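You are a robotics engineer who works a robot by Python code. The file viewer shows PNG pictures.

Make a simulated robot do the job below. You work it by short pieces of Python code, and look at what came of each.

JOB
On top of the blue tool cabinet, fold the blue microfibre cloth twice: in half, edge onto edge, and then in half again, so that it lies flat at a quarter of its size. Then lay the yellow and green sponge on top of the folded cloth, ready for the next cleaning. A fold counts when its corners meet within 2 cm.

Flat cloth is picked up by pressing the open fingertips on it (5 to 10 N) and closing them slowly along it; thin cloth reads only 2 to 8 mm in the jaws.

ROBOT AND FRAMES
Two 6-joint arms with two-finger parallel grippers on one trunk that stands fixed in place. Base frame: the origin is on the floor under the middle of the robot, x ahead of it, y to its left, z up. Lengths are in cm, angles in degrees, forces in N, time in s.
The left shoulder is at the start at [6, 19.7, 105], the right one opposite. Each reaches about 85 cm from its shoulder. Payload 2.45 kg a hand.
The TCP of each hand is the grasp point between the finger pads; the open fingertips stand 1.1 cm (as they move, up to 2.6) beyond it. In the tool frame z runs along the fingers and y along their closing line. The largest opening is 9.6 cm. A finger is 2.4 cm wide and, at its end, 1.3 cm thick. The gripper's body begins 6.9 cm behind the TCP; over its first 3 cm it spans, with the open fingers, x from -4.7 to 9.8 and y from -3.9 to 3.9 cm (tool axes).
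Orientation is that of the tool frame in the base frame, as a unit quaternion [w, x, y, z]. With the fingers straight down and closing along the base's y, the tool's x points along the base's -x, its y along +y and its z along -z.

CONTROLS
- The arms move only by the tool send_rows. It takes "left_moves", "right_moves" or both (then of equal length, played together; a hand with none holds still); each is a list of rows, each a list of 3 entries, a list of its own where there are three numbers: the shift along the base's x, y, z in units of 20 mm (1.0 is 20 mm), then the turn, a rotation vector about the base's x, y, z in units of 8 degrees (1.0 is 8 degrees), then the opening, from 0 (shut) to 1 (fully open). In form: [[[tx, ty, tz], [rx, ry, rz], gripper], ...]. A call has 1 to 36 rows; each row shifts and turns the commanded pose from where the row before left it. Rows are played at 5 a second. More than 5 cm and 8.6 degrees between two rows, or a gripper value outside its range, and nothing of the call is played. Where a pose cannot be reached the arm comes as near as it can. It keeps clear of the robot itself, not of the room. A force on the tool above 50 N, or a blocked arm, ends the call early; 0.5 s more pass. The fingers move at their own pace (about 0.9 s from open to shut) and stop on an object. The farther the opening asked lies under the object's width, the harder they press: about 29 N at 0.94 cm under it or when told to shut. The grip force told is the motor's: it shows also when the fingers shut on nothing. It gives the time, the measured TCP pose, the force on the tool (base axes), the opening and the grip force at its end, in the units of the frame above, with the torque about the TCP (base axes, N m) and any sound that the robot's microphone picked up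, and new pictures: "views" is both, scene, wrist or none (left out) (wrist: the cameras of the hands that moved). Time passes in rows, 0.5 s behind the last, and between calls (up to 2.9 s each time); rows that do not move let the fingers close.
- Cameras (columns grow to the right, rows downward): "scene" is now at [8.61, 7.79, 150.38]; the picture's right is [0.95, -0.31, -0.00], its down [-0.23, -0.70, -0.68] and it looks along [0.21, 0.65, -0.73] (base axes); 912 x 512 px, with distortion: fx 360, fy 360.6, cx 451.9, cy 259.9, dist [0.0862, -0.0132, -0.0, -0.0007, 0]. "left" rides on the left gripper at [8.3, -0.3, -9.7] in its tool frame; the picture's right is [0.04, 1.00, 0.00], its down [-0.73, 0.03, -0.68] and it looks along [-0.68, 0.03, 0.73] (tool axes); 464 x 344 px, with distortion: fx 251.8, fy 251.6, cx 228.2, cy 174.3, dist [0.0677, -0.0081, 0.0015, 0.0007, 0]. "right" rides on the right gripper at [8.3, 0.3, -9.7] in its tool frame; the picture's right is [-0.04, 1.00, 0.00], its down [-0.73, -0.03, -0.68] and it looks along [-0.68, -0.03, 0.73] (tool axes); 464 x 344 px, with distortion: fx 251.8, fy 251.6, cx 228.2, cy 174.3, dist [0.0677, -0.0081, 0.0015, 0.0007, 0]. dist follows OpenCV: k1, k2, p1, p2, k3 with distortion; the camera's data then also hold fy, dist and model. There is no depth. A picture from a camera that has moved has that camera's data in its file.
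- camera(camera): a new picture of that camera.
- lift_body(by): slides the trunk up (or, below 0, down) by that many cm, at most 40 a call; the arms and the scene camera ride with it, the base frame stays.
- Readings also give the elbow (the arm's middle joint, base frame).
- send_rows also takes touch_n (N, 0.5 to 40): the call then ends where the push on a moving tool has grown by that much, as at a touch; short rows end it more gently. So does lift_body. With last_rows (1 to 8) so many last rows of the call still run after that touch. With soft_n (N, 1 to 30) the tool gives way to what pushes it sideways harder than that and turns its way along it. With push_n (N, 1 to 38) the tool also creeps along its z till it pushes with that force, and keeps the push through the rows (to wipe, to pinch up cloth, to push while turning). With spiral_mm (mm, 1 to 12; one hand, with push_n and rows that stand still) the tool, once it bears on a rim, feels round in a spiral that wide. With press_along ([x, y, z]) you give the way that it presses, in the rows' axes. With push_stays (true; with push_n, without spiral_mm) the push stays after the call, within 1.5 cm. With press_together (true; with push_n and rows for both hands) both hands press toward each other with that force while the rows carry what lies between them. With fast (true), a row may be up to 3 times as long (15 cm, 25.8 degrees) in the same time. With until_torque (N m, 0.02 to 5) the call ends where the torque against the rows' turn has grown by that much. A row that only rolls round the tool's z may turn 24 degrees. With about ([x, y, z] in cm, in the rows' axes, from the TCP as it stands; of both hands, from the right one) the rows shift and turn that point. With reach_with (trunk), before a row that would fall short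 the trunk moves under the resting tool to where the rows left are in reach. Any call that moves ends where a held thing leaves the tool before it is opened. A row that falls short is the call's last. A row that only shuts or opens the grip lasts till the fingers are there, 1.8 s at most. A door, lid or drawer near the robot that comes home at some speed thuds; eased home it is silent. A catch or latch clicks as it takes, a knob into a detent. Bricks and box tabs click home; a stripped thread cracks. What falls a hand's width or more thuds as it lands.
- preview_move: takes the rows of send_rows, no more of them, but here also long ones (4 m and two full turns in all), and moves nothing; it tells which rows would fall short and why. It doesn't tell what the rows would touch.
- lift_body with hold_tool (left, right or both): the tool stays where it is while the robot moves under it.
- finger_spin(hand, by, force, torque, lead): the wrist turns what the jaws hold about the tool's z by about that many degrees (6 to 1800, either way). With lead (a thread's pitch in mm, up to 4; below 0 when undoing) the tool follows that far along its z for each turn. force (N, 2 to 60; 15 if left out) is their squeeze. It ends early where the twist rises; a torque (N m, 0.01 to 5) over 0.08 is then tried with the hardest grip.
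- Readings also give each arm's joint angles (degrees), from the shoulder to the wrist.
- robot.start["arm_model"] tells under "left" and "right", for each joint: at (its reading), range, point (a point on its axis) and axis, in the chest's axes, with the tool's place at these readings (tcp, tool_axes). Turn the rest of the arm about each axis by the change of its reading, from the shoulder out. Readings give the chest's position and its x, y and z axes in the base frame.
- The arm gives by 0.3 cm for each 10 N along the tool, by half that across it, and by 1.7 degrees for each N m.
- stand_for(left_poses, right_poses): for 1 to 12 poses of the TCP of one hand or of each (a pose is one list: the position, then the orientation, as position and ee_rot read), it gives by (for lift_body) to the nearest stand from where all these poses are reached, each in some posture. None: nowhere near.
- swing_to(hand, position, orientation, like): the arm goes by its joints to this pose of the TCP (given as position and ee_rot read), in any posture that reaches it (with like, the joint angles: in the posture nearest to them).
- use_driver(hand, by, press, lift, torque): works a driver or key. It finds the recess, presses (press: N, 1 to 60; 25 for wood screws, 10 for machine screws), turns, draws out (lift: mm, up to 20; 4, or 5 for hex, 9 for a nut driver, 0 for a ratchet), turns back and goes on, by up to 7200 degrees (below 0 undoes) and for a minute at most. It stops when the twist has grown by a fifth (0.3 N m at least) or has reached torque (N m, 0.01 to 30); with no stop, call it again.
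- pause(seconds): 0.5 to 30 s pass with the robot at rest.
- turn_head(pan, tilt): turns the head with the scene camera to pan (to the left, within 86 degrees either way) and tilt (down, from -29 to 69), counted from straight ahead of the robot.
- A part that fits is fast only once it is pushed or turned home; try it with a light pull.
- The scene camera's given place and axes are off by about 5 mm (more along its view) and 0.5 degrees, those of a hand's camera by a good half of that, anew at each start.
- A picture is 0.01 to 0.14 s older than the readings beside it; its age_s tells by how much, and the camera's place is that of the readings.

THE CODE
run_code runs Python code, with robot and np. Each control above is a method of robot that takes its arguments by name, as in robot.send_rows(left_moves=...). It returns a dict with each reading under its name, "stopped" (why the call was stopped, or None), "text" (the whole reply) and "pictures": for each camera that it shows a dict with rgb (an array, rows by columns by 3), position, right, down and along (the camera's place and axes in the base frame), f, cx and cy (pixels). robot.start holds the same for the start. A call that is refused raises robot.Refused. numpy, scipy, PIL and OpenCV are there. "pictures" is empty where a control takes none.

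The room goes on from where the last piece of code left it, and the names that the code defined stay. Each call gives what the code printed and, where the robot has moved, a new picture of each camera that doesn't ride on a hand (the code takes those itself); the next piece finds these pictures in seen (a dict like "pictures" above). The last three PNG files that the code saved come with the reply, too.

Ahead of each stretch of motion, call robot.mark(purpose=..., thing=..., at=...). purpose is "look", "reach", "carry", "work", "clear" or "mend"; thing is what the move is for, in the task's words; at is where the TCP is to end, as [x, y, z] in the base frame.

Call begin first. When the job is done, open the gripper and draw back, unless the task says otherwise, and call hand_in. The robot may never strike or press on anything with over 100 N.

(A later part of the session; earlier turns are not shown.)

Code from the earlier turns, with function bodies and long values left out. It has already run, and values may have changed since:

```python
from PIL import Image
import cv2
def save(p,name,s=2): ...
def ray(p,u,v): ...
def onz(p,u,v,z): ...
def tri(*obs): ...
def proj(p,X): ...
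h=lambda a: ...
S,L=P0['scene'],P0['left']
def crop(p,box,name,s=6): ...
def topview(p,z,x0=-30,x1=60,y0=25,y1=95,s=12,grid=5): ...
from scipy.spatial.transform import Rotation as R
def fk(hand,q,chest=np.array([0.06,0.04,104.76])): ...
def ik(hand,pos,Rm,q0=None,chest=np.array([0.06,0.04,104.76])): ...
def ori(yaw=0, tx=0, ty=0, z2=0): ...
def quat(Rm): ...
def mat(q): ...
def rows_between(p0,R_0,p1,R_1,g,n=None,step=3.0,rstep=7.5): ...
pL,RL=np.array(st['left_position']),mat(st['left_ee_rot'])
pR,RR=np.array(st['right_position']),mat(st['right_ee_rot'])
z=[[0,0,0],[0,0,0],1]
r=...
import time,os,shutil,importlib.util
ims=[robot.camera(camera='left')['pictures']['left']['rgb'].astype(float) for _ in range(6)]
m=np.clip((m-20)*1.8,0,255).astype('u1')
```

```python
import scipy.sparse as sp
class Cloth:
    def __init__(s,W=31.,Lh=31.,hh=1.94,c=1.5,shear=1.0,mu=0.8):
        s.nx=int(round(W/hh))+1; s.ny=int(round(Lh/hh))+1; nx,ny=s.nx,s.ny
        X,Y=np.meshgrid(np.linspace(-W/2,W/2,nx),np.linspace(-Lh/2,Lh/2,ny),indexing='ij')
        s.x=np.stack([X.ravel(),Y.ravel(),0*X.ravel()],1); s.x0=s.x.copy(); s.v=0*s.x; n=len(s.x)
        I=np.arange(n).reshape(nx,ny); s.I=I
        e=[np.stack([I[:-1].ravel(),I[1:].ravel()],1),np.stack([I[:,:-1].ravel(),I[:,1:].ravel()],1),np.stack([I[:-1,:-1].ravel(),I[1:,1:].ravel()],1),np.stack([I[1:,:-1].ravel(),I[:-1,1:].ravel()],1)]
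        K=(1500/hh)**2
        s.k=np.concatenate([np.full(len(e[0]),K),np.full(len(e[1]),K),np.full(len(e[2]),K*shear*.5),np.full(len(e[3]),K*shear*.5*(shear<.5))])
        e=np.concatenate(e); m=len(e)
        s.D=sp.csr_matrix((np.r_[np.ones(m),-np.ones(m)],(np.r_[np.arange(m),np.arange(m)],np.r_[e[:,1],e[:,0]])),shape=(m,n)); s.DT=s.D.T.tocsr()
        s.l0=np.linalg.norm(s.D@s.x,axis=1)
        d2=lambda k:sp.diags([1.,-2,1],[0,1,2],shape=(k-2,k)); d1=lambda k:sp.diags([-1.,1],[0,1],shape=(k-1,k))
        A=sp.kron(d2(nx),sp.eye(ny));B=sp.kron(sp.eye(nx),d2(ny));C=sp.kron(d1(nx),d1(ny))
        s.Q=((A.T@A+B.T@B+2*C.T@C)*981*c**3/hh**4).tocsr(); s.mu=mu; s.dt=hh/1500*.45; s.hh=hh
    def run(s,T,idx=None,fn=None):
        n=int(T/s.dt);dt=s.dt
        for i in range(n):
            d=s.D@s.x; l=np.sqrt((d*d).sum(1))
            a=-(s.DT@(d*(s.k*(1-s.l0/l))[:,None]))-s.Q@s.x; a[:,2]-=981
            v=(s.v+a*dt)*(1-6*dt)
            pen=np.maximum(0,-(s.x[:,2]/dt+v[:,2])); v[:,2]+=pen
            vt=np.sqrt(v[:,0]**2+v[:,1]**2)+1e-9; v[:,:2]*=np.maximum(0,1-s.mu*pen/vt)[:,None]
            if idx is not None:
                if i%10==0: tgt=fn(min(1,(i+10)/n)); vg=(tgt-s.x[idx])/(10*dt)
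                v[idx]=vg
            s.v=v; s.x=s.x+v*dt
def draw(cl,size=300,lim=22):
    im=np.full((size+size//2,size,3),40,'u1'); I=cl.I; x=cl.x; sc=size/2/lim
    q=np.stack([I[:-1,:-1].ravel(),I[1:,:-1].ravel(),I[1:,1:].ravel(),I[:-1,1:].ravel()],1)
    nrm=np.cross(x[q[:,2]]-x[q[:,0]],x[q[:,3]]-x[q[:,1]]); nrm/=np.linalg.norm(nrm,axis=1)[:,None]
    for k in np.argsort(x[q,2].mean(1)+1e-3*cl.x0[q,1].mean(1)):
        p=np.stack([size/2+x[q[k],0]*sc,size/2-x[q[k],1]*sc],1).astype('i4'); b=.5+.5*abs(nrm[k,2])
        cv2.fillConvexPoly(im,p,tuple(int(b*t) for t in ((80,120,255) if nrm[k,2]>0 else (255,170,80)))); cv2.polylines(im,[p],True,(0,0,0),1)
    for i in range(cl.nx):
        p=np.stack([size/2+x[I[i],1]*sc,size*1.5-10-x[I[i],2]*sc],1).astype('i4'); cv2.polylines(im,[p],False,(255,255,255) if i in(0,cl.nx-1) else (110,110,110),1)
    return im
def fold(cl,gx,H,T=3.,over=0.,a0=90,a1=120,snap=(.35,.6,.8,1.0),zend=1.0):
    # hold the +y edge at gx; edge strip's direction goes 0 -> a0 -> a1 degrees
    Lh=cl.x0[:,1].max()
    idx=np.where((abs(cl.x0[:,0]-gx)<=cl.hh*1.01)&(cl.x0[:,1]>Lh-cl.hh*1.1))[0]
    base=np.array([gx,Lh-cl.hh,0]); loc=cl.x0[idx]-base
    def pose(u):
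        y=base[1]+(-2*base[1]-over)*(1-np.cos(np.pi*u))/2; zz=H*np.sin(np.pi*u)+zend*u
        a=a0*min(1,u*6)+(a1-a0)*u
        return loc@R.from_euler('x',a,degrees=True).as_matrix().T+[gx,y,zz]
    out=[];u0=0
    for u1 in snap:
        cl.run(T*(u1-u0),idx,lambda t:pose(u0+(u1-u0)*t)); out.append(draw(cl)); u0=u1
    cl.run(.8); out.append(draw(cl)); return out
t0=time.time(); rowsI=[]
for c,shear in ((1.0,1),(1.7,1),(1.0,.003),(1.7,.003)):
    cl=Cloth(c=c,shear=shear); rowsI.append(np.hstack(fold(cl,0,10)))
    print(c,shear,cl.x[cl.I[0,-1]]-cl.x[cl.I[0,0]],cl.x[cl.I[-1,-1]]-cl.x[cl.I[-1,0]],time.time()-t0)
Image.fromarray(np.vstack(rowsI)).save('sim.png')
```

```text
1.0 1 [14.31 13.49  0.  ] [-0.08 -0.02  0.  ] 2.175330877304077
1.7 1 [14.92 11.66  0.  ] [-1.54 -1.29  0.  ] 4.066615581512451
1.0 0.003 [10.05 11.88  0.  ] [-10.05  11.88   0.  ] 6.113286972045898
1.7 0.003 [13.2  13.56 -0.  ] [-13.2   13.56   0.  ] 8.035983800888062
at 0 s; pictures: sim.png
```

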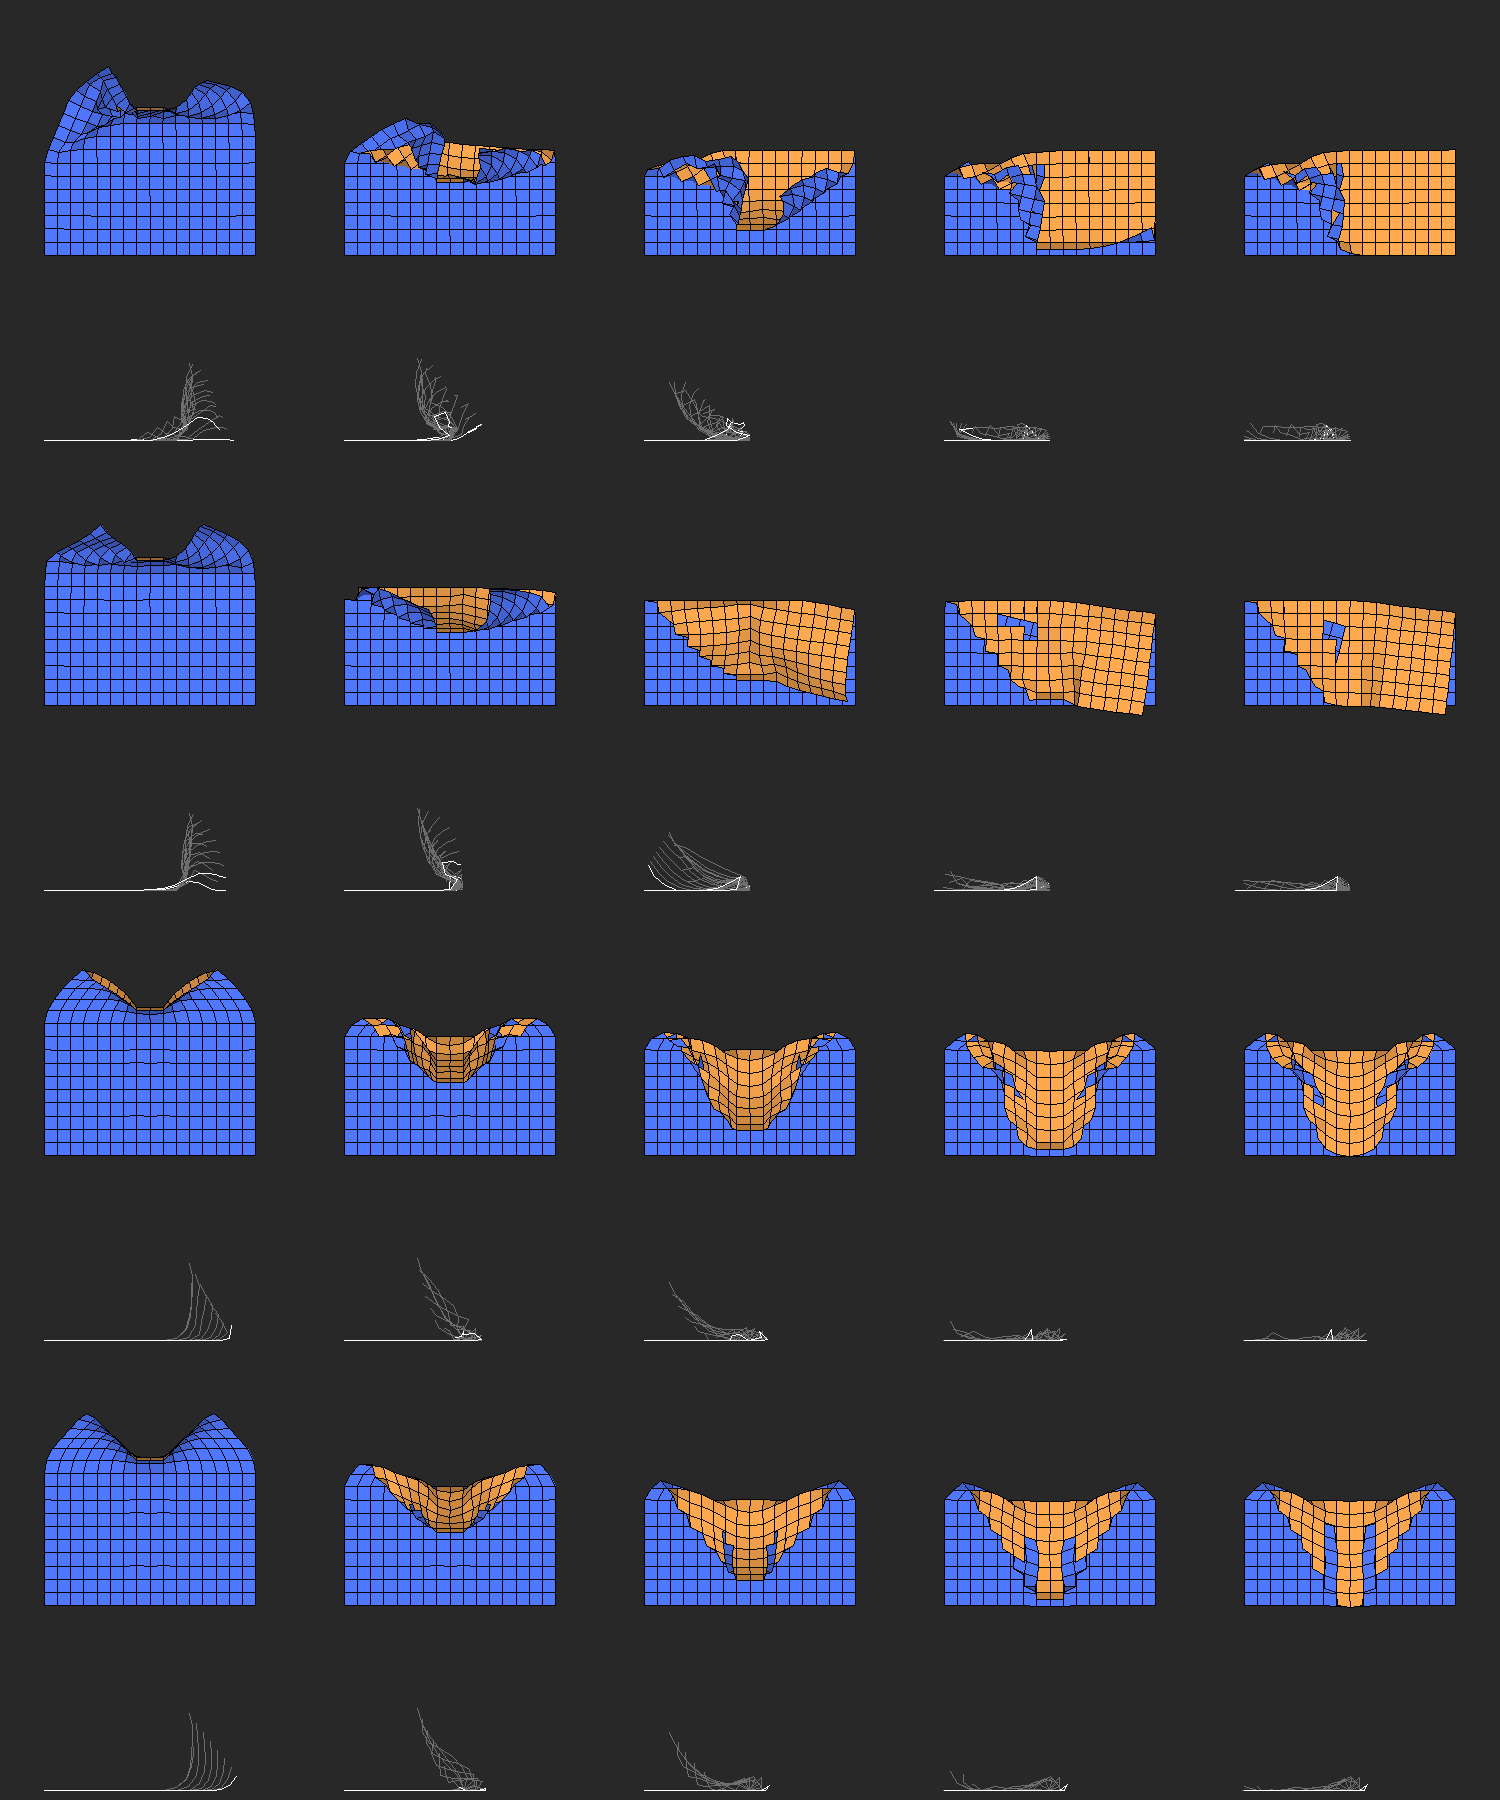

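```python
def carry(cl,corner,target,H,T=3.,a1=120,zend=1.,snap=(.5,1.),dirn=None):
    # corner: material point; patch near it is turned about the level axis normal to the travel
    idx=np.where(np.abs(cl.x0[:,:2]-corner).max(1)<=cl.hh*1.1)[0]
    ic=np.argmin(np.linalg.norm(cl.x0[:,:2]-corner,axis=1))
    p0=cl.x[ic].copy(); loc=cl.x[idx]-p0; d=np.r_[target,0]-p0*[1,1,0]; ax=np.cross([0,0,1],d/np.linalg.norm(d))
    def pose(u):
        p=p0+d*(1-np.cos(np.pi*u))/2+[0,0,H*np.sin(np.pi*u)+zend*u]
        a=90*min(1,u*5)+(a1-90)*u
        l=loc@R.from_rotvec(ax*a,degrees=True).as_matrix().T
        return l+p-[0,0,min(0,l[:,2].min())]-d/np.linalg.norm(d)*u*1.0
    out=[];u0=0
    for u1 in snap:
        cl.run(T*(u1-u0),idx,lambda t:pose(u0+(u1-u0)*t)); out.append(draw(cl,250)); u0=u1
    cl.run(.8); out.append(draw(cl,250)); return out
err=lambda cl:((cl.x[cl.I[0,-1]]-cl.x[cl.I[0,0]])[:2],(cl.x[cl.I[-1,-1]]-cl.x[cl.I[-1,0]])[:2])
rowsI=[]
for c,shear,sg in ((1.2,1,1),(1.2,1,-1),(2.2,1,-1),(1.2,.003,1),(2.2,.003,1)):
    cl=Cloth(c=c,shear=shear); o=carry(cl,[15.5*sg,15.5],[15.5*sg,-15.5],8); e1=err(cl)
    o+=carry(cl,[-15.5*sg,15.5],cl.x[cl.I[0 if sg>0 else -1,0],:2],7); rowsI.append(np.hstack(o))
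    print(c,shear,e1,err(cl))
Image.fromarray(np.vstack(rowsI)).save('sim.png')
for c,shear,hh in ((2.5,1,1.94),(3.5,1,1.94),(1.5,1,3.1),(2.5,1,3.1),(2.5,.003,1.94),(3.5,.003,1.94)):
    for H in (6,10,14):
        cl=Cloth(c=c,shear=shear,hh=hh); fold(cl,0,H); print('mid',c,shear,hh,H,err(cl))
```

```text
1.2 1 (array([14.5, 24.4]), array([-1.27, -0.12])) (array([0.08, 0.5 ]), array([0.18, 0.07]))
1.2 1 (array([2.6 , 2.09]), array([-6.49, 18.27])) (array([2.1 , 1.99]), array([0.05, 3.92]))
2.2 1 (array([ 0.11, -0.05]), array([0.03, 0.04])) (array([ 2.97, -1.01]), array([2.63, 3.5 ]))
1.2 0.003 (array([10.15, 22.72]), array([-1.06, -0.29])) (array([-0.9 ,  0.04]), array([-2.26, -0.18]))
2.2 0.003 (array([ 5.93, 16.91]), array([0.46, 0.73])) (array([-0.46, -3.2 ]), array([-1.84,  4.01]))
mid 2.5 1 1.94 6 (array([11.53, 11.69]), array([-0.05, -0.01]))
mid 2.5 1 1.94 10 (array([12.49, 13.36]), array([-0.04, -0.02]))
mid 2.5 1 1.94 14 (array([15.4, 11.6]), array([-0.12, -3.91]))
mid 3.5 1 1.94 6 (array([ 0.05, -0.03]), array([ 0.  , -0.02]))
mid 3.5 1 1.94 10 (array([ 0.04, -0.03]), array([ 0.03, -0.03]))
mid 3.5 1 1.94 14 (array([ 0.07, -0.03]), array([ 0.06, -0.01]))
mid 1.5 1 3.1 6 (array([ 9.62, 11.77]), array([-6.21,  3.33]))
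mid 1.5 1 3.1 10 (array([12.21,  8.25]), array([-4.65,  0.97]))
mid 1.5 1 3.1 14 (array([12.55,  8.14]), array([-5.2 , -5.71]))
mid 2.5 1 3.1 6 (array([9.36, 9.34]), array([-4.59,  3.05]))
mid 2.5 1 3.1 10 (array([9.26, 9.31]), array([ 0.01, -0.01]))
mid 2.5 1 3.1 14 (array([11.97,  5.67]), array([-0.14, -0.1 ]))
mid 2.5 0.003 1.94 6 (array([2.18, 6.99]), array([-2.18,  6.99]))
mid 2.5 0.003 1.94 10 (array([2.88, 7.21]), array([-2.88,  7.21]))
mid 2.5 0.003 1.94 14 (array([12.32, 11.7 ]), array([-12.32,  11.7 ]))
mid 3.5 0.003 1.94 6 (array([0.53, 3.52]), array([-0.53,  3.52]))
mid 3.5 0.003 1.94 10 (array([0.65, 3.74]), array([-0.65,  3.74]))
mid 3.5 0.003 1.94 14 (array([0.62, 3.87]), array([-0.62,  3.87]))
at 0 s; pictures: sim.png
```

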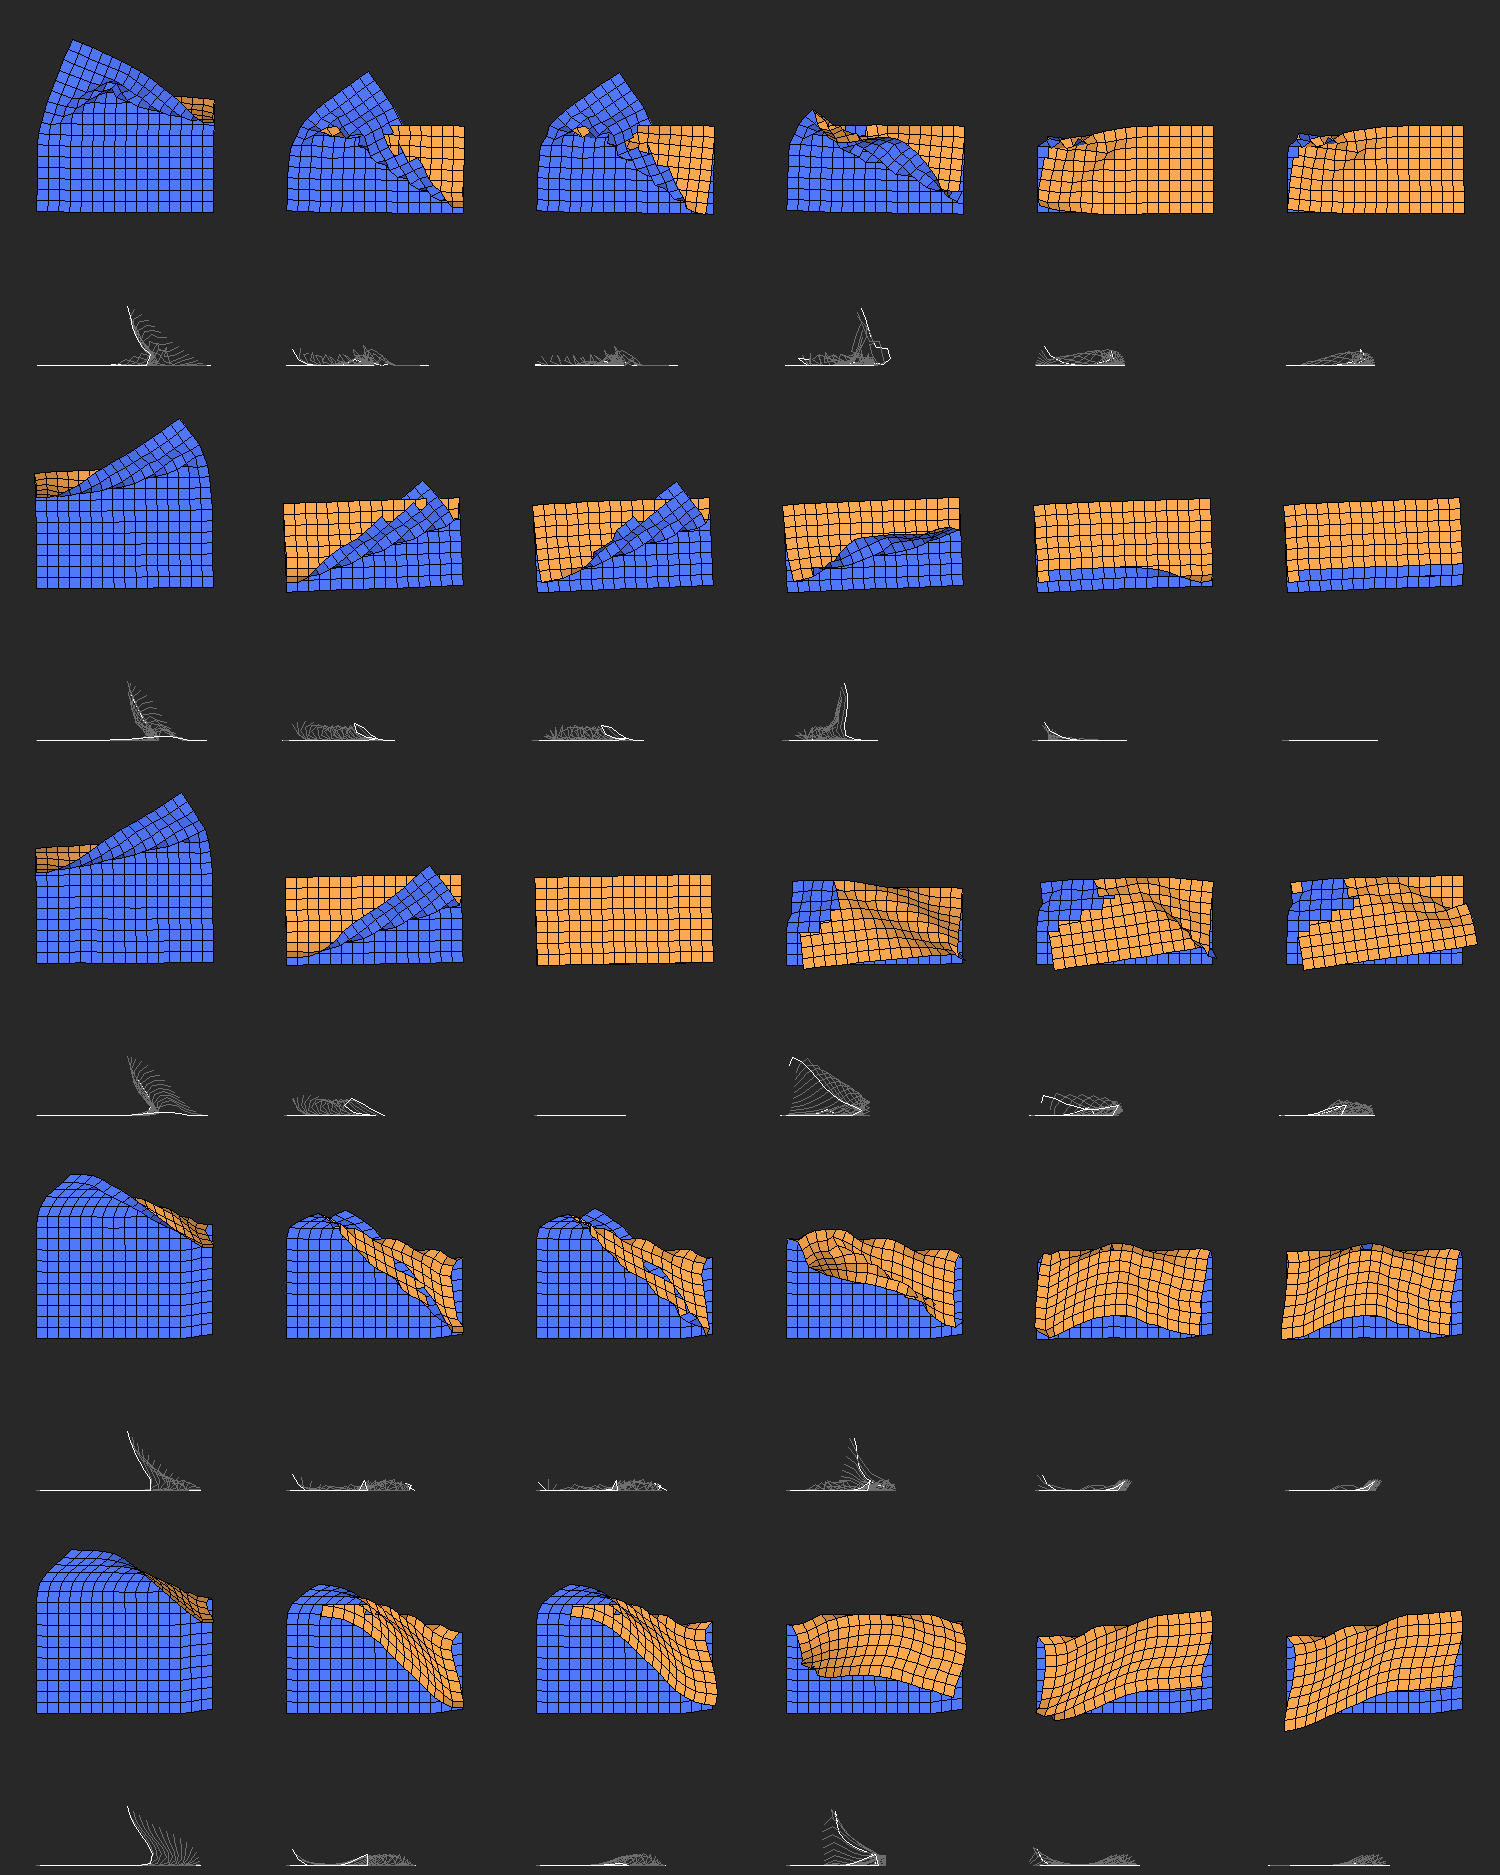

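```python
from scipy.interpolate import PchipInterpolator
from scipy.spatial.transform import RotationSpline, Slerp
cur={'p':pL.copy(),'R':RL.copy(),'g':1.0}
def upd(r):
    cur['p']=np.array(r['left_position'],float); cur['R']=mat(r['left_ee_rot']); cur['r']=r
def show(r):
    print('t',r['t'],'stopped',r['stopped'],'pos',r['left_position'],'F',r['left_force'],'T',r['left_torque'],'w',r['left_width'],'gf',r['left_grip_force'],'q',r['left_joint angles'],'chest',r.get('chest position'))
    for l in r['text'].split('\n'):
        if not l.startswith(('t:','left_','right_','chest','trunk','head')): print('  ',l)
def mkrows(wps,step=3.0,rstep=7.0,n=None,ease=True):
    P=np.array([cur['p']]+[np.array(w[0],float) for w in wps]); Rs=R.from_matrix(np.array([cur['R']]+[w[1] for w in wps])); G=np.array([cur['g']]+[w[2] for w in wps])
    d=np.maximum(np.linalg.norm(np.diff(P,axis=0),axis=1)/step,np.degrees((Rs[1:]*Rs[:-1].inv()).magnitude())/rstep); d=np.maximum(d,.05)
    s=np.r_[0,np.cumsum(d)]
    if n is None: n=int(np.ceil(s[-1]*(1.2 if ease else 1)))+(1 if ease else 0)
    u=np.linspace(0,1,n+1)
    if ease: u=u-0.3*np.sin(2*np.pi*u)/(2*np.pi)
    u=np.clip(u*s[-1],0,s[-1])
    if len(s)>2: Pi=PchipInterpolator(s,P)(u)
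    else: Pi=P[0]+np.outer(u/s[-1],P[1]-P[0])
    Ri=Slerp(s,Rs)(u); Gi=np.interp(u,s,G)
    return [[((Pi[i+1]-Pi[i])/2).tolist(),((Ri[i+1]*Ri[i].inv()).as_rotvec(degrees=True)/8).tolist(),float(np.clip(Gi[i+1],0,1))] for i in range(n)]
def go(wps,step=3.0,rstep=7.0,n=None,ease=True,check=True,**kw):
    rows=mkrows(wps,step,rstep,n,ease)
    if check:
        t=robot.preview_move(left_moves=rows)['text']
        if 'fall short' in t and 'no row' not in t.lower(): print('PREVIEW',t); return None
    r=robot.send_rows(left_moves=rows,**kw); upd(r); cur['g']=rows[-1][2]; show(r); return r
def cam(c='left',n=1):
    ps=[robot.camera(camera=c)['pictures'][c] for _ in range(n)]; p=dict(ps[-1])
    if n>1: p['rgb']=np.mean([q['rgb'] for q in ps],0).astype('u1')
    return p
V=ori()
for w in ([13,62,114],[13,73,98],[13,48,99]):
    print(w,ik('left',np.array(w,float),V,q0=[70,20,0,70,0,70,-80]))
print(robot.preview_move(left_moves=mkrows([([13,62,114],V,.7),([13.5,73,98],V,.6),([13.5,60,107],V,0),([13.5,48,99],ori(0,15),0)]))['text'])
robot.mark(purpose='reach',thing='far left corner of the blue microfibre cloth',at=[13.5,73,97.5])
r=go([([13,62,114],V,.7)])
L1=cam(n=3); save(L1,'l.png',3); Image.fromarray(topview(L1,96,0,50,35,85,s=20)).save('t1.png')
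```

```text
[13, 62, 114] (array([ 76.43,  -0.98,   0.  ,  77.07,  -4.66,  84.39, -76.76]), np.float64(1.6891362516429666e-12))
[13, 73, 98] (array([ 81.14,  23.87,   0.  ,  66.44,  -3.25,  69.89, -80.54]), np.float64(1.6825262924406188e-11))
[13, 48, 99] (array([ 71.57, -15.31,   0.  , 129.15,  -8.5 ,  47.38, -66.83]), np.float64(4.1789356872761656e-12))
every row is in reach
t 4.1 stopped None pos [13.01, 62.03, 114.02] F [-0.1, -0.6, 0.0] T [0.02, 0.0, 0.0] w 6.69 gf 0.1 q [76.4, -1.2, 0.0, 77.2, -4.7, 84.3, -76.9] chest [0.05, 0.04, 104.76]
   left joints allow a turn about the tool's z of: [90.0, -240.0]
at 4 s; pictures: scene, l.png, t1.png
```

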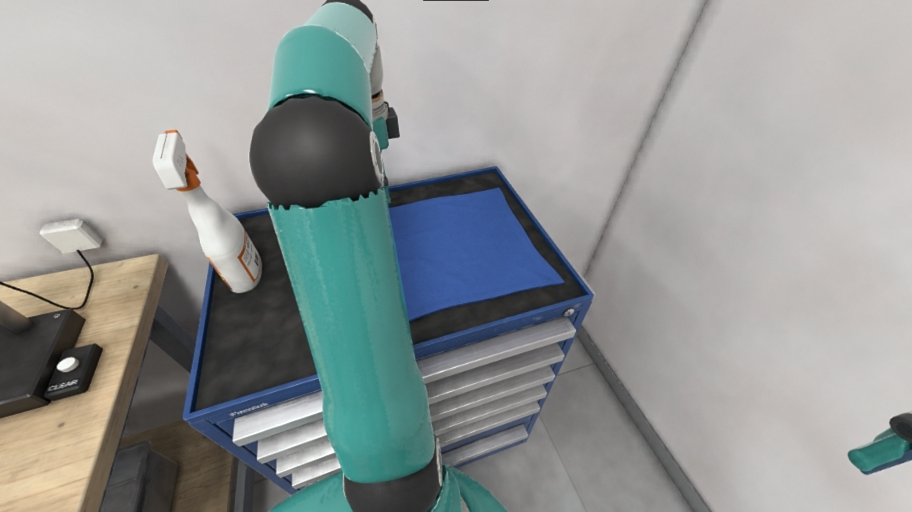

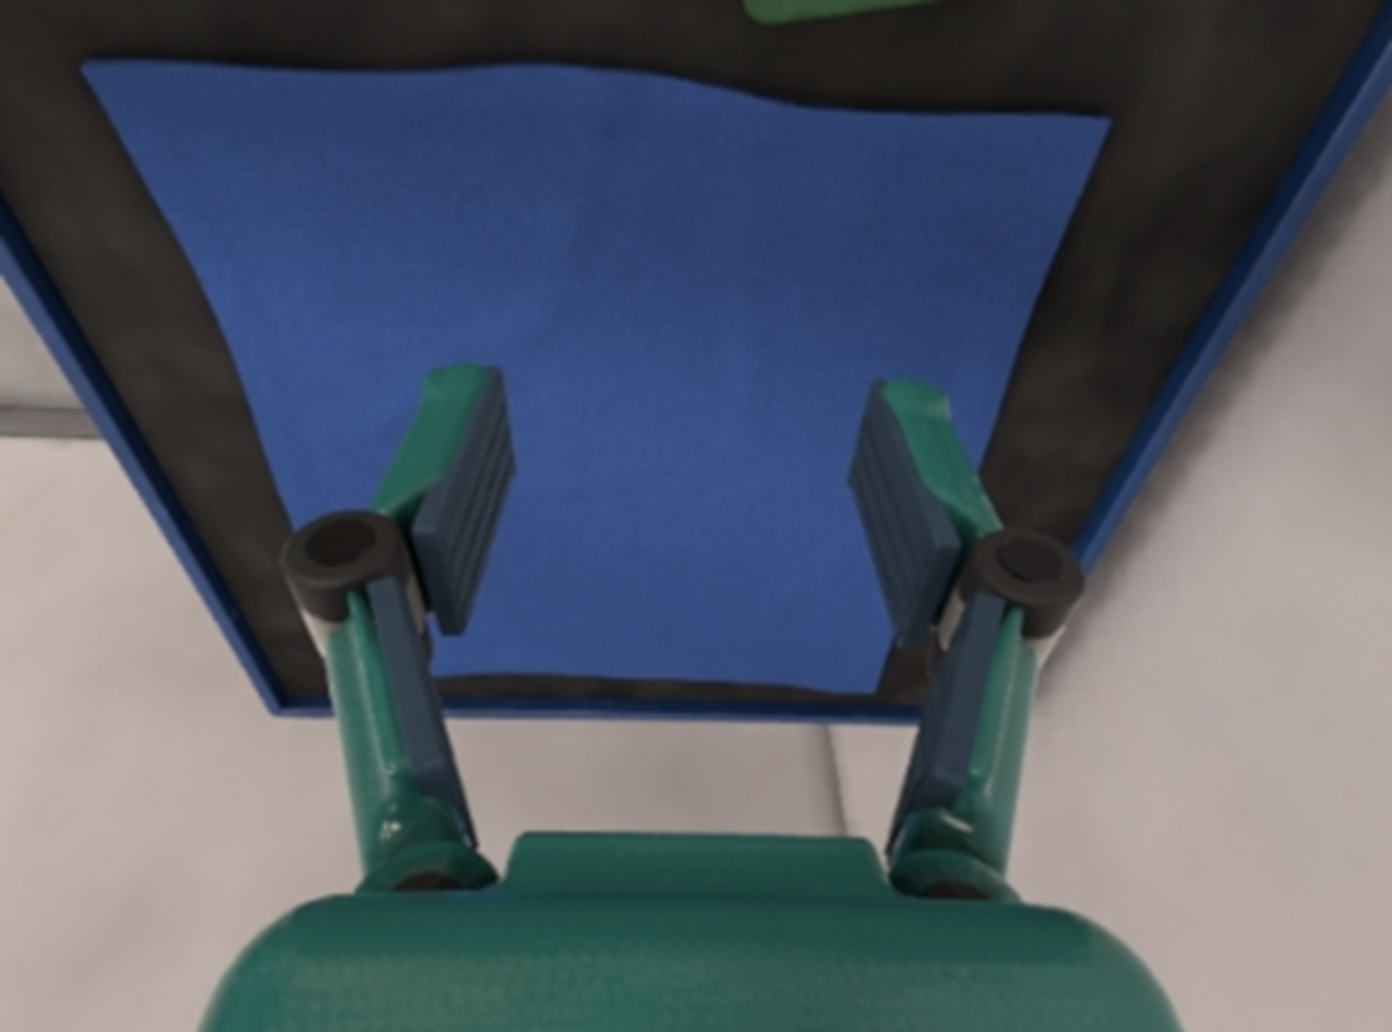

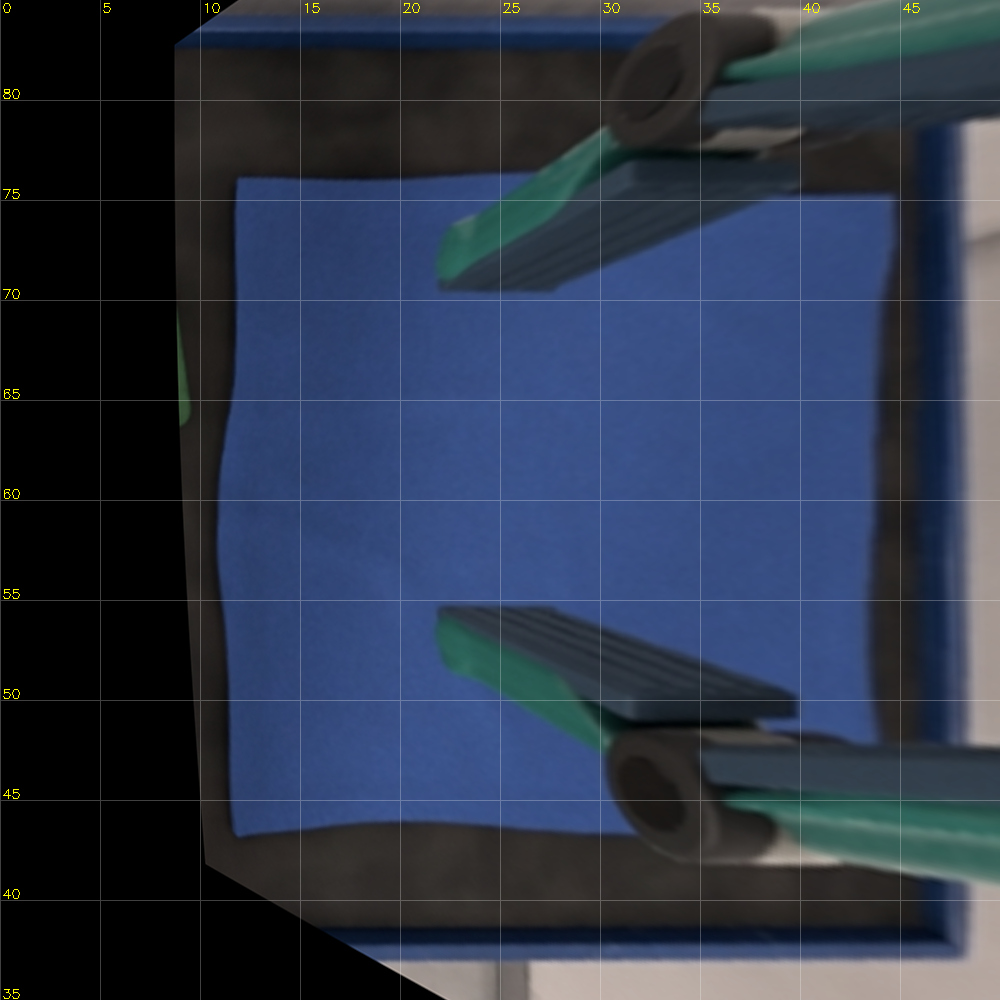

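```python
k=lambda a,s:((a[0]+.5)/s-.5,(a[1]+.5)/s-.5)
Bl=(200+1530/6-.5,493/6-.5); Al=(200+197/6-.5,455/6-.5)
print('B',tri((L,*Bl),(L1,*k((876,692),3))))
print('cab',tri((L,*k((401,191),2)),(L1,*k((273,713),3))))
for z in (95.5,96,96.5):
    print(z,'C',onz(L1,*k((1111,119),3),z),'D',onz(L1,*k((81,63),3),z),'B',onz(L1,*k((876,692),3),z),onz(L,*Bl,z),'A',onz(L,*Al,z))
print('sponge',onz(L1,*k((765,24),3),99),onz(L1,*k((940,0),3),99),onz(S,*k((651,444),2),99),onz(S,*k((669,502),2),99),onz(S,*k((675,519),2),96))
S1=cam('scene',3); Image.fromarray(topview(S1,96,0,50,35,85,s=20)).save('t1.png')
```

```text
B (array([44.19, 75.23, 96.21]), [np.float64(0.04202608022125634), np.float64(0.042026080221277254)])
cab (array([47.06, 37.8 , 96.59]), [np.float64(0.04891916067787597), np.float64(0.04891916067787739)])
95.5 C [11.99 76.38 95.5 ] D [11.84 42.96 95.5 ] B [45.25 75.62 95.5 ] [44.45 75.81 95.5 ] A [44.26 42.7  95.5 ]
96 C [11.86 76.12 96.  ] D [11.71 43.29 96.  ] B [44.54 75.38 96.  ] [44.25 75.36 96.  ] A [44.06 42.68 96.  ]
96.5 C [11.74 75.87 96.5 ] D [11.59 43.62 96.5 ] B [43.83 75.13 96.5 ] [44.05 74.91 96.5 ] A [43.86 42.66 96.5 ]
sponge [ 9.01 64.17 99.  ] [ 8.37 68.8  99.  ] [ 1.16 71.93 99.  ] [ 2.06 62.59 99.  ] [ 2.   63.14 96.  ]
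at 4 s; pictures: t1.png
```

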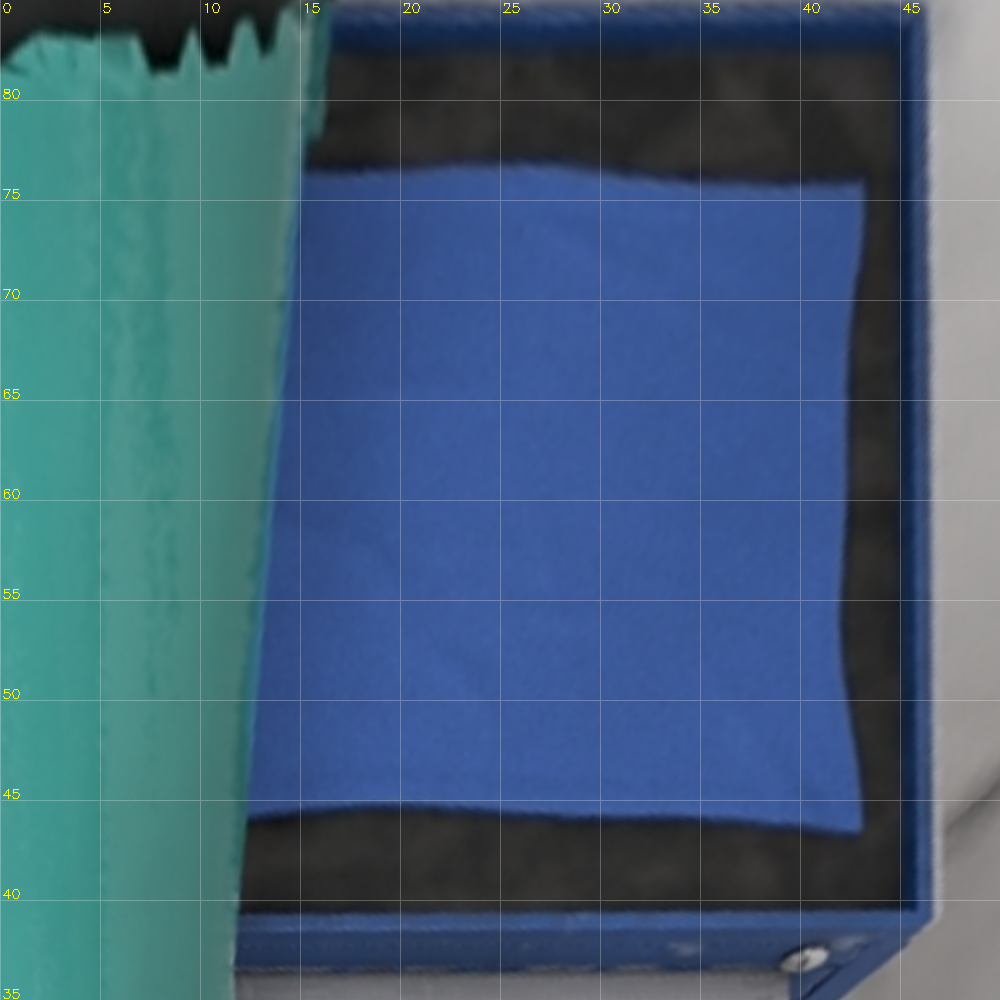

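```python
g0=5.0/9.6
r=go([([13.5,71.0,104],V,g0),([13.5,72.6,99.8],V,g0)])
L2=cam(n=2); save(L2,'l.png',3); Image.fromarray(topview(L2,96.1,5,30,60,85,s=36,grid=1)).save('t1.png')
```

```text
t 6.4 stopped None pos [13.47, 72.6, 99.8] F [-0.4, -0.5, 0.6] T [-0.04, 0.0, -0.01] w 5.07 gf 0.0 q [80.4, 22.6, 0.0, 65.0, -3.4, 72.9, -79.8] chest [0.05, 0.03, 104.76]
   left joints allow a turn about the tool's z of: [90.0, -250.0]
at 6 s; pictures: scene, l.png, t1.png
```

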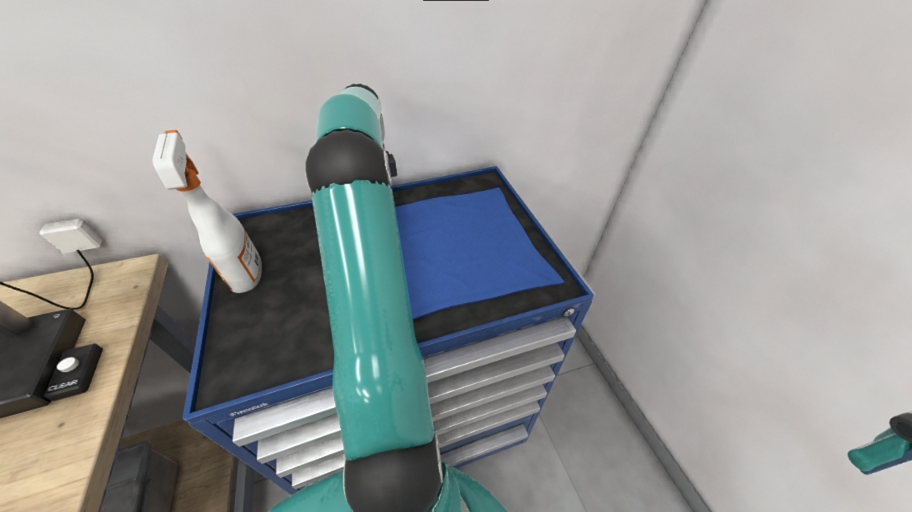

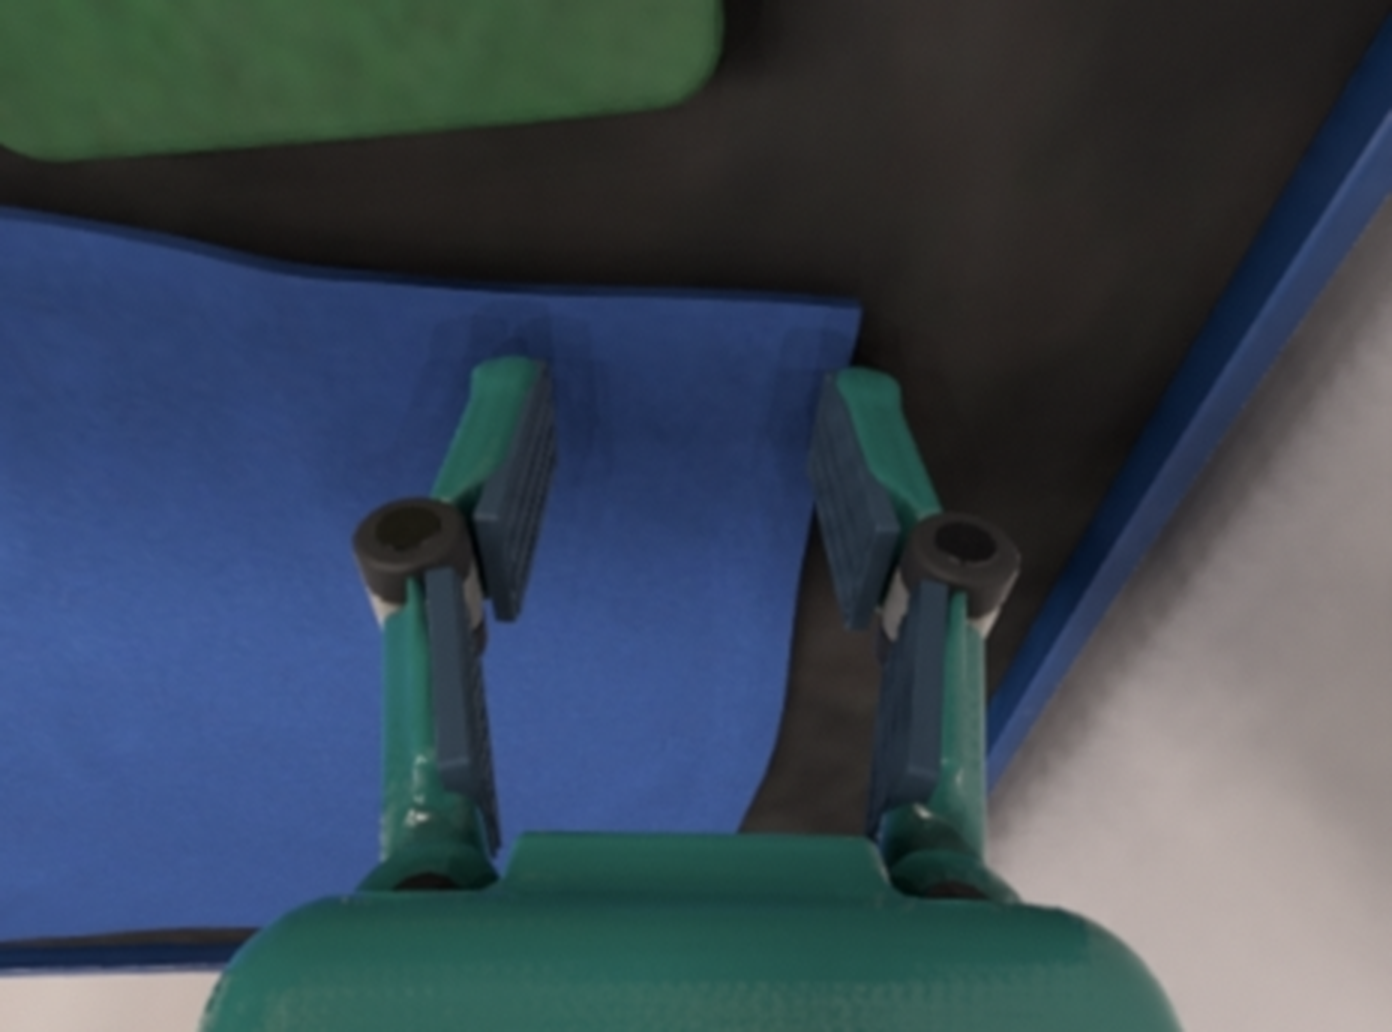

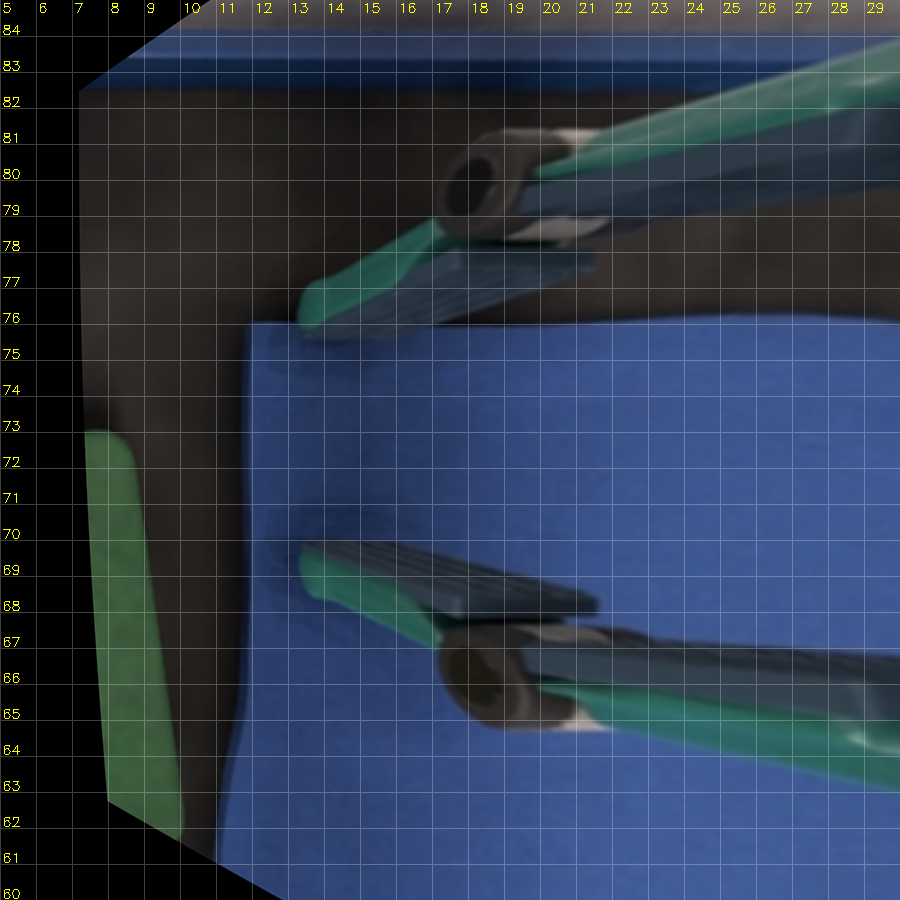

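```python
r=go([([13.4,72.4,97.6],V,g0)],n=5,ease=False,touch_n=3,check=False)
def pinch(w0,dirn,n=12,push=7,keep=1.0):
    # dirn: unit vector towards the finger that is to stay put
    rows=[[[0,0,0],[0,0,0],w0/9.6]]*2
    for i in range(n):
        rows.append([(np.array(dirn,float)*keep*(w0-.4)/2/n/2).tolist(),[0,0,0],max(0,w0*(1-(i+1)/n)/9.6)])
    rows+=[[[0,0,0],[0,0,0],0]]*2
    r=robot.send_rows(left_moves=rows,push_n=push); upd(r); cur['g']=0; show(r); return r
if r['stopped'] or r['left_force'][2]>1.5:
    robot.mark(purpose='reach',thing='far left corner of the blue microfibre cloth (pinch)',at=[13.4,70.1,float(cur['p'][2])])
    r=pinch(5.0,[0,-1,0])
L3=cam(n=2); save(L3,'l.png',3)
```

```text
t 7.7 stopped stopped in row 4 (left hand): the force on the tool changed by as much as was asked; the commanded pose now lies on the row's line, as far along as the tool got pos [13.33, 72.46, 98.93] F [0.2, 0.7, 3.8] T [-0.03, -0.03, 0.01] w 4.79 gf 0.0 q [80.4, 22.6, 0.0, 67.1, -3.5, 70.5, -79.7] chest [0.05, 0.02, 104.76]
   left joints allow a turn about the tool's z of: [90.0, -250.0]
   stopped in row 4 (left hand): the force on the tool changed by as much as was asked; the commanded pose now lies on the row's line, as far along as the tool got
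t 11.3 stopped None pos [13.31, 70.2, 98.7] F [-0.1, 0.8, 6.8] T [0.0, 0.0, -0.02] w 0.59 gf 7.2 q [79.9, 18.2, 0.0, 75.4, -4.0, 66.5, -78.7] chest [0.01, -0.15, 104.79]
   left joints allow a turn about the tool's z of: [90.0, -250.0]
at 11 s; pictures: scene, l.png
```

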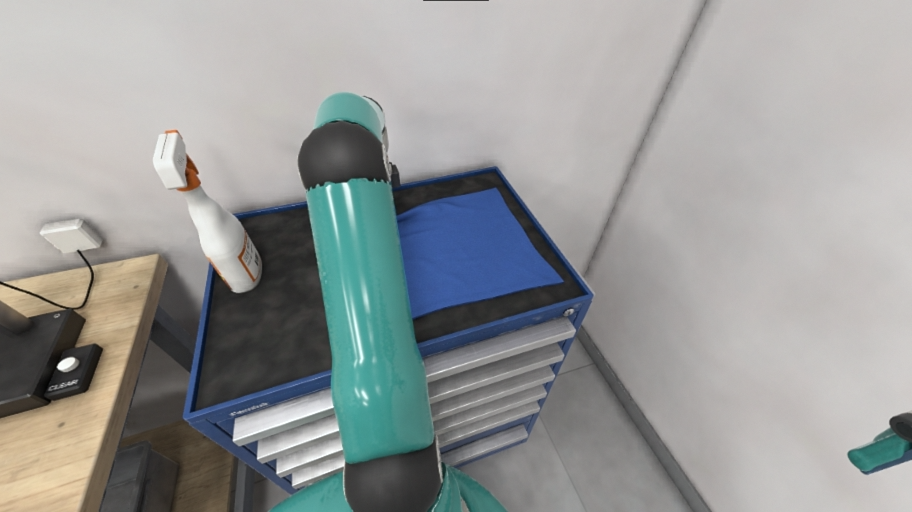

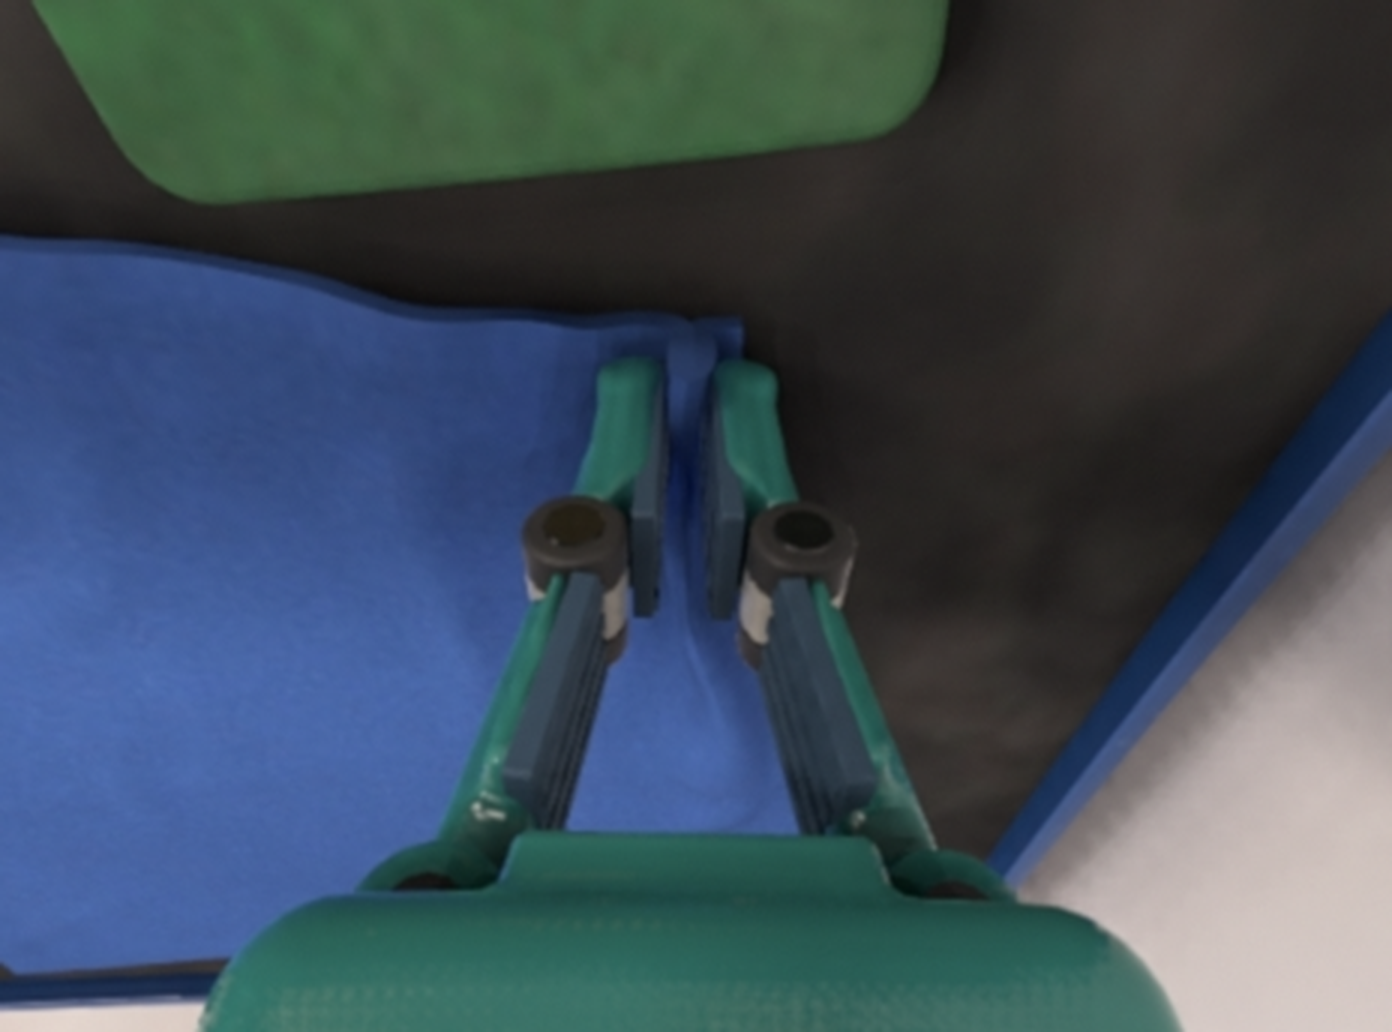

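```python
crop(L3,(170,80,290,220),'c1.png',8)
robot.mark(purpose='work',thing='blue microfibre cloth: first fold, left corner onto the near left corner',at=[13.3,48,100])
r=go([([13.4,68.6,101.6],V,0),([13.5,64.5,105.3],V,0),([13.5,59.5,106.6],V,0)],step=1.6)
L4=cam(n=2); save(L4,'l.png',3)
S4=cam('scene',2); crop(S4,(360,150,620,340),'c2.png',5)
```

```text
t 14.0 stopped None pos [13.87, 59.45, 106.52] F [0.4, -0.1, 0.3] T [-0.03, -0.01, 0.02] w 0.41 gf 28.9 q [75.1, -3.3, 0.0, 95.7, -5.4, 68.4, -74.2] chest [0.02, -0.11, 104.78]
   left joints allow a turn about the tool's z of: [90.0, -240.0]
at 14 s; pictures: scene, c1.png, l.png, c2.png
```

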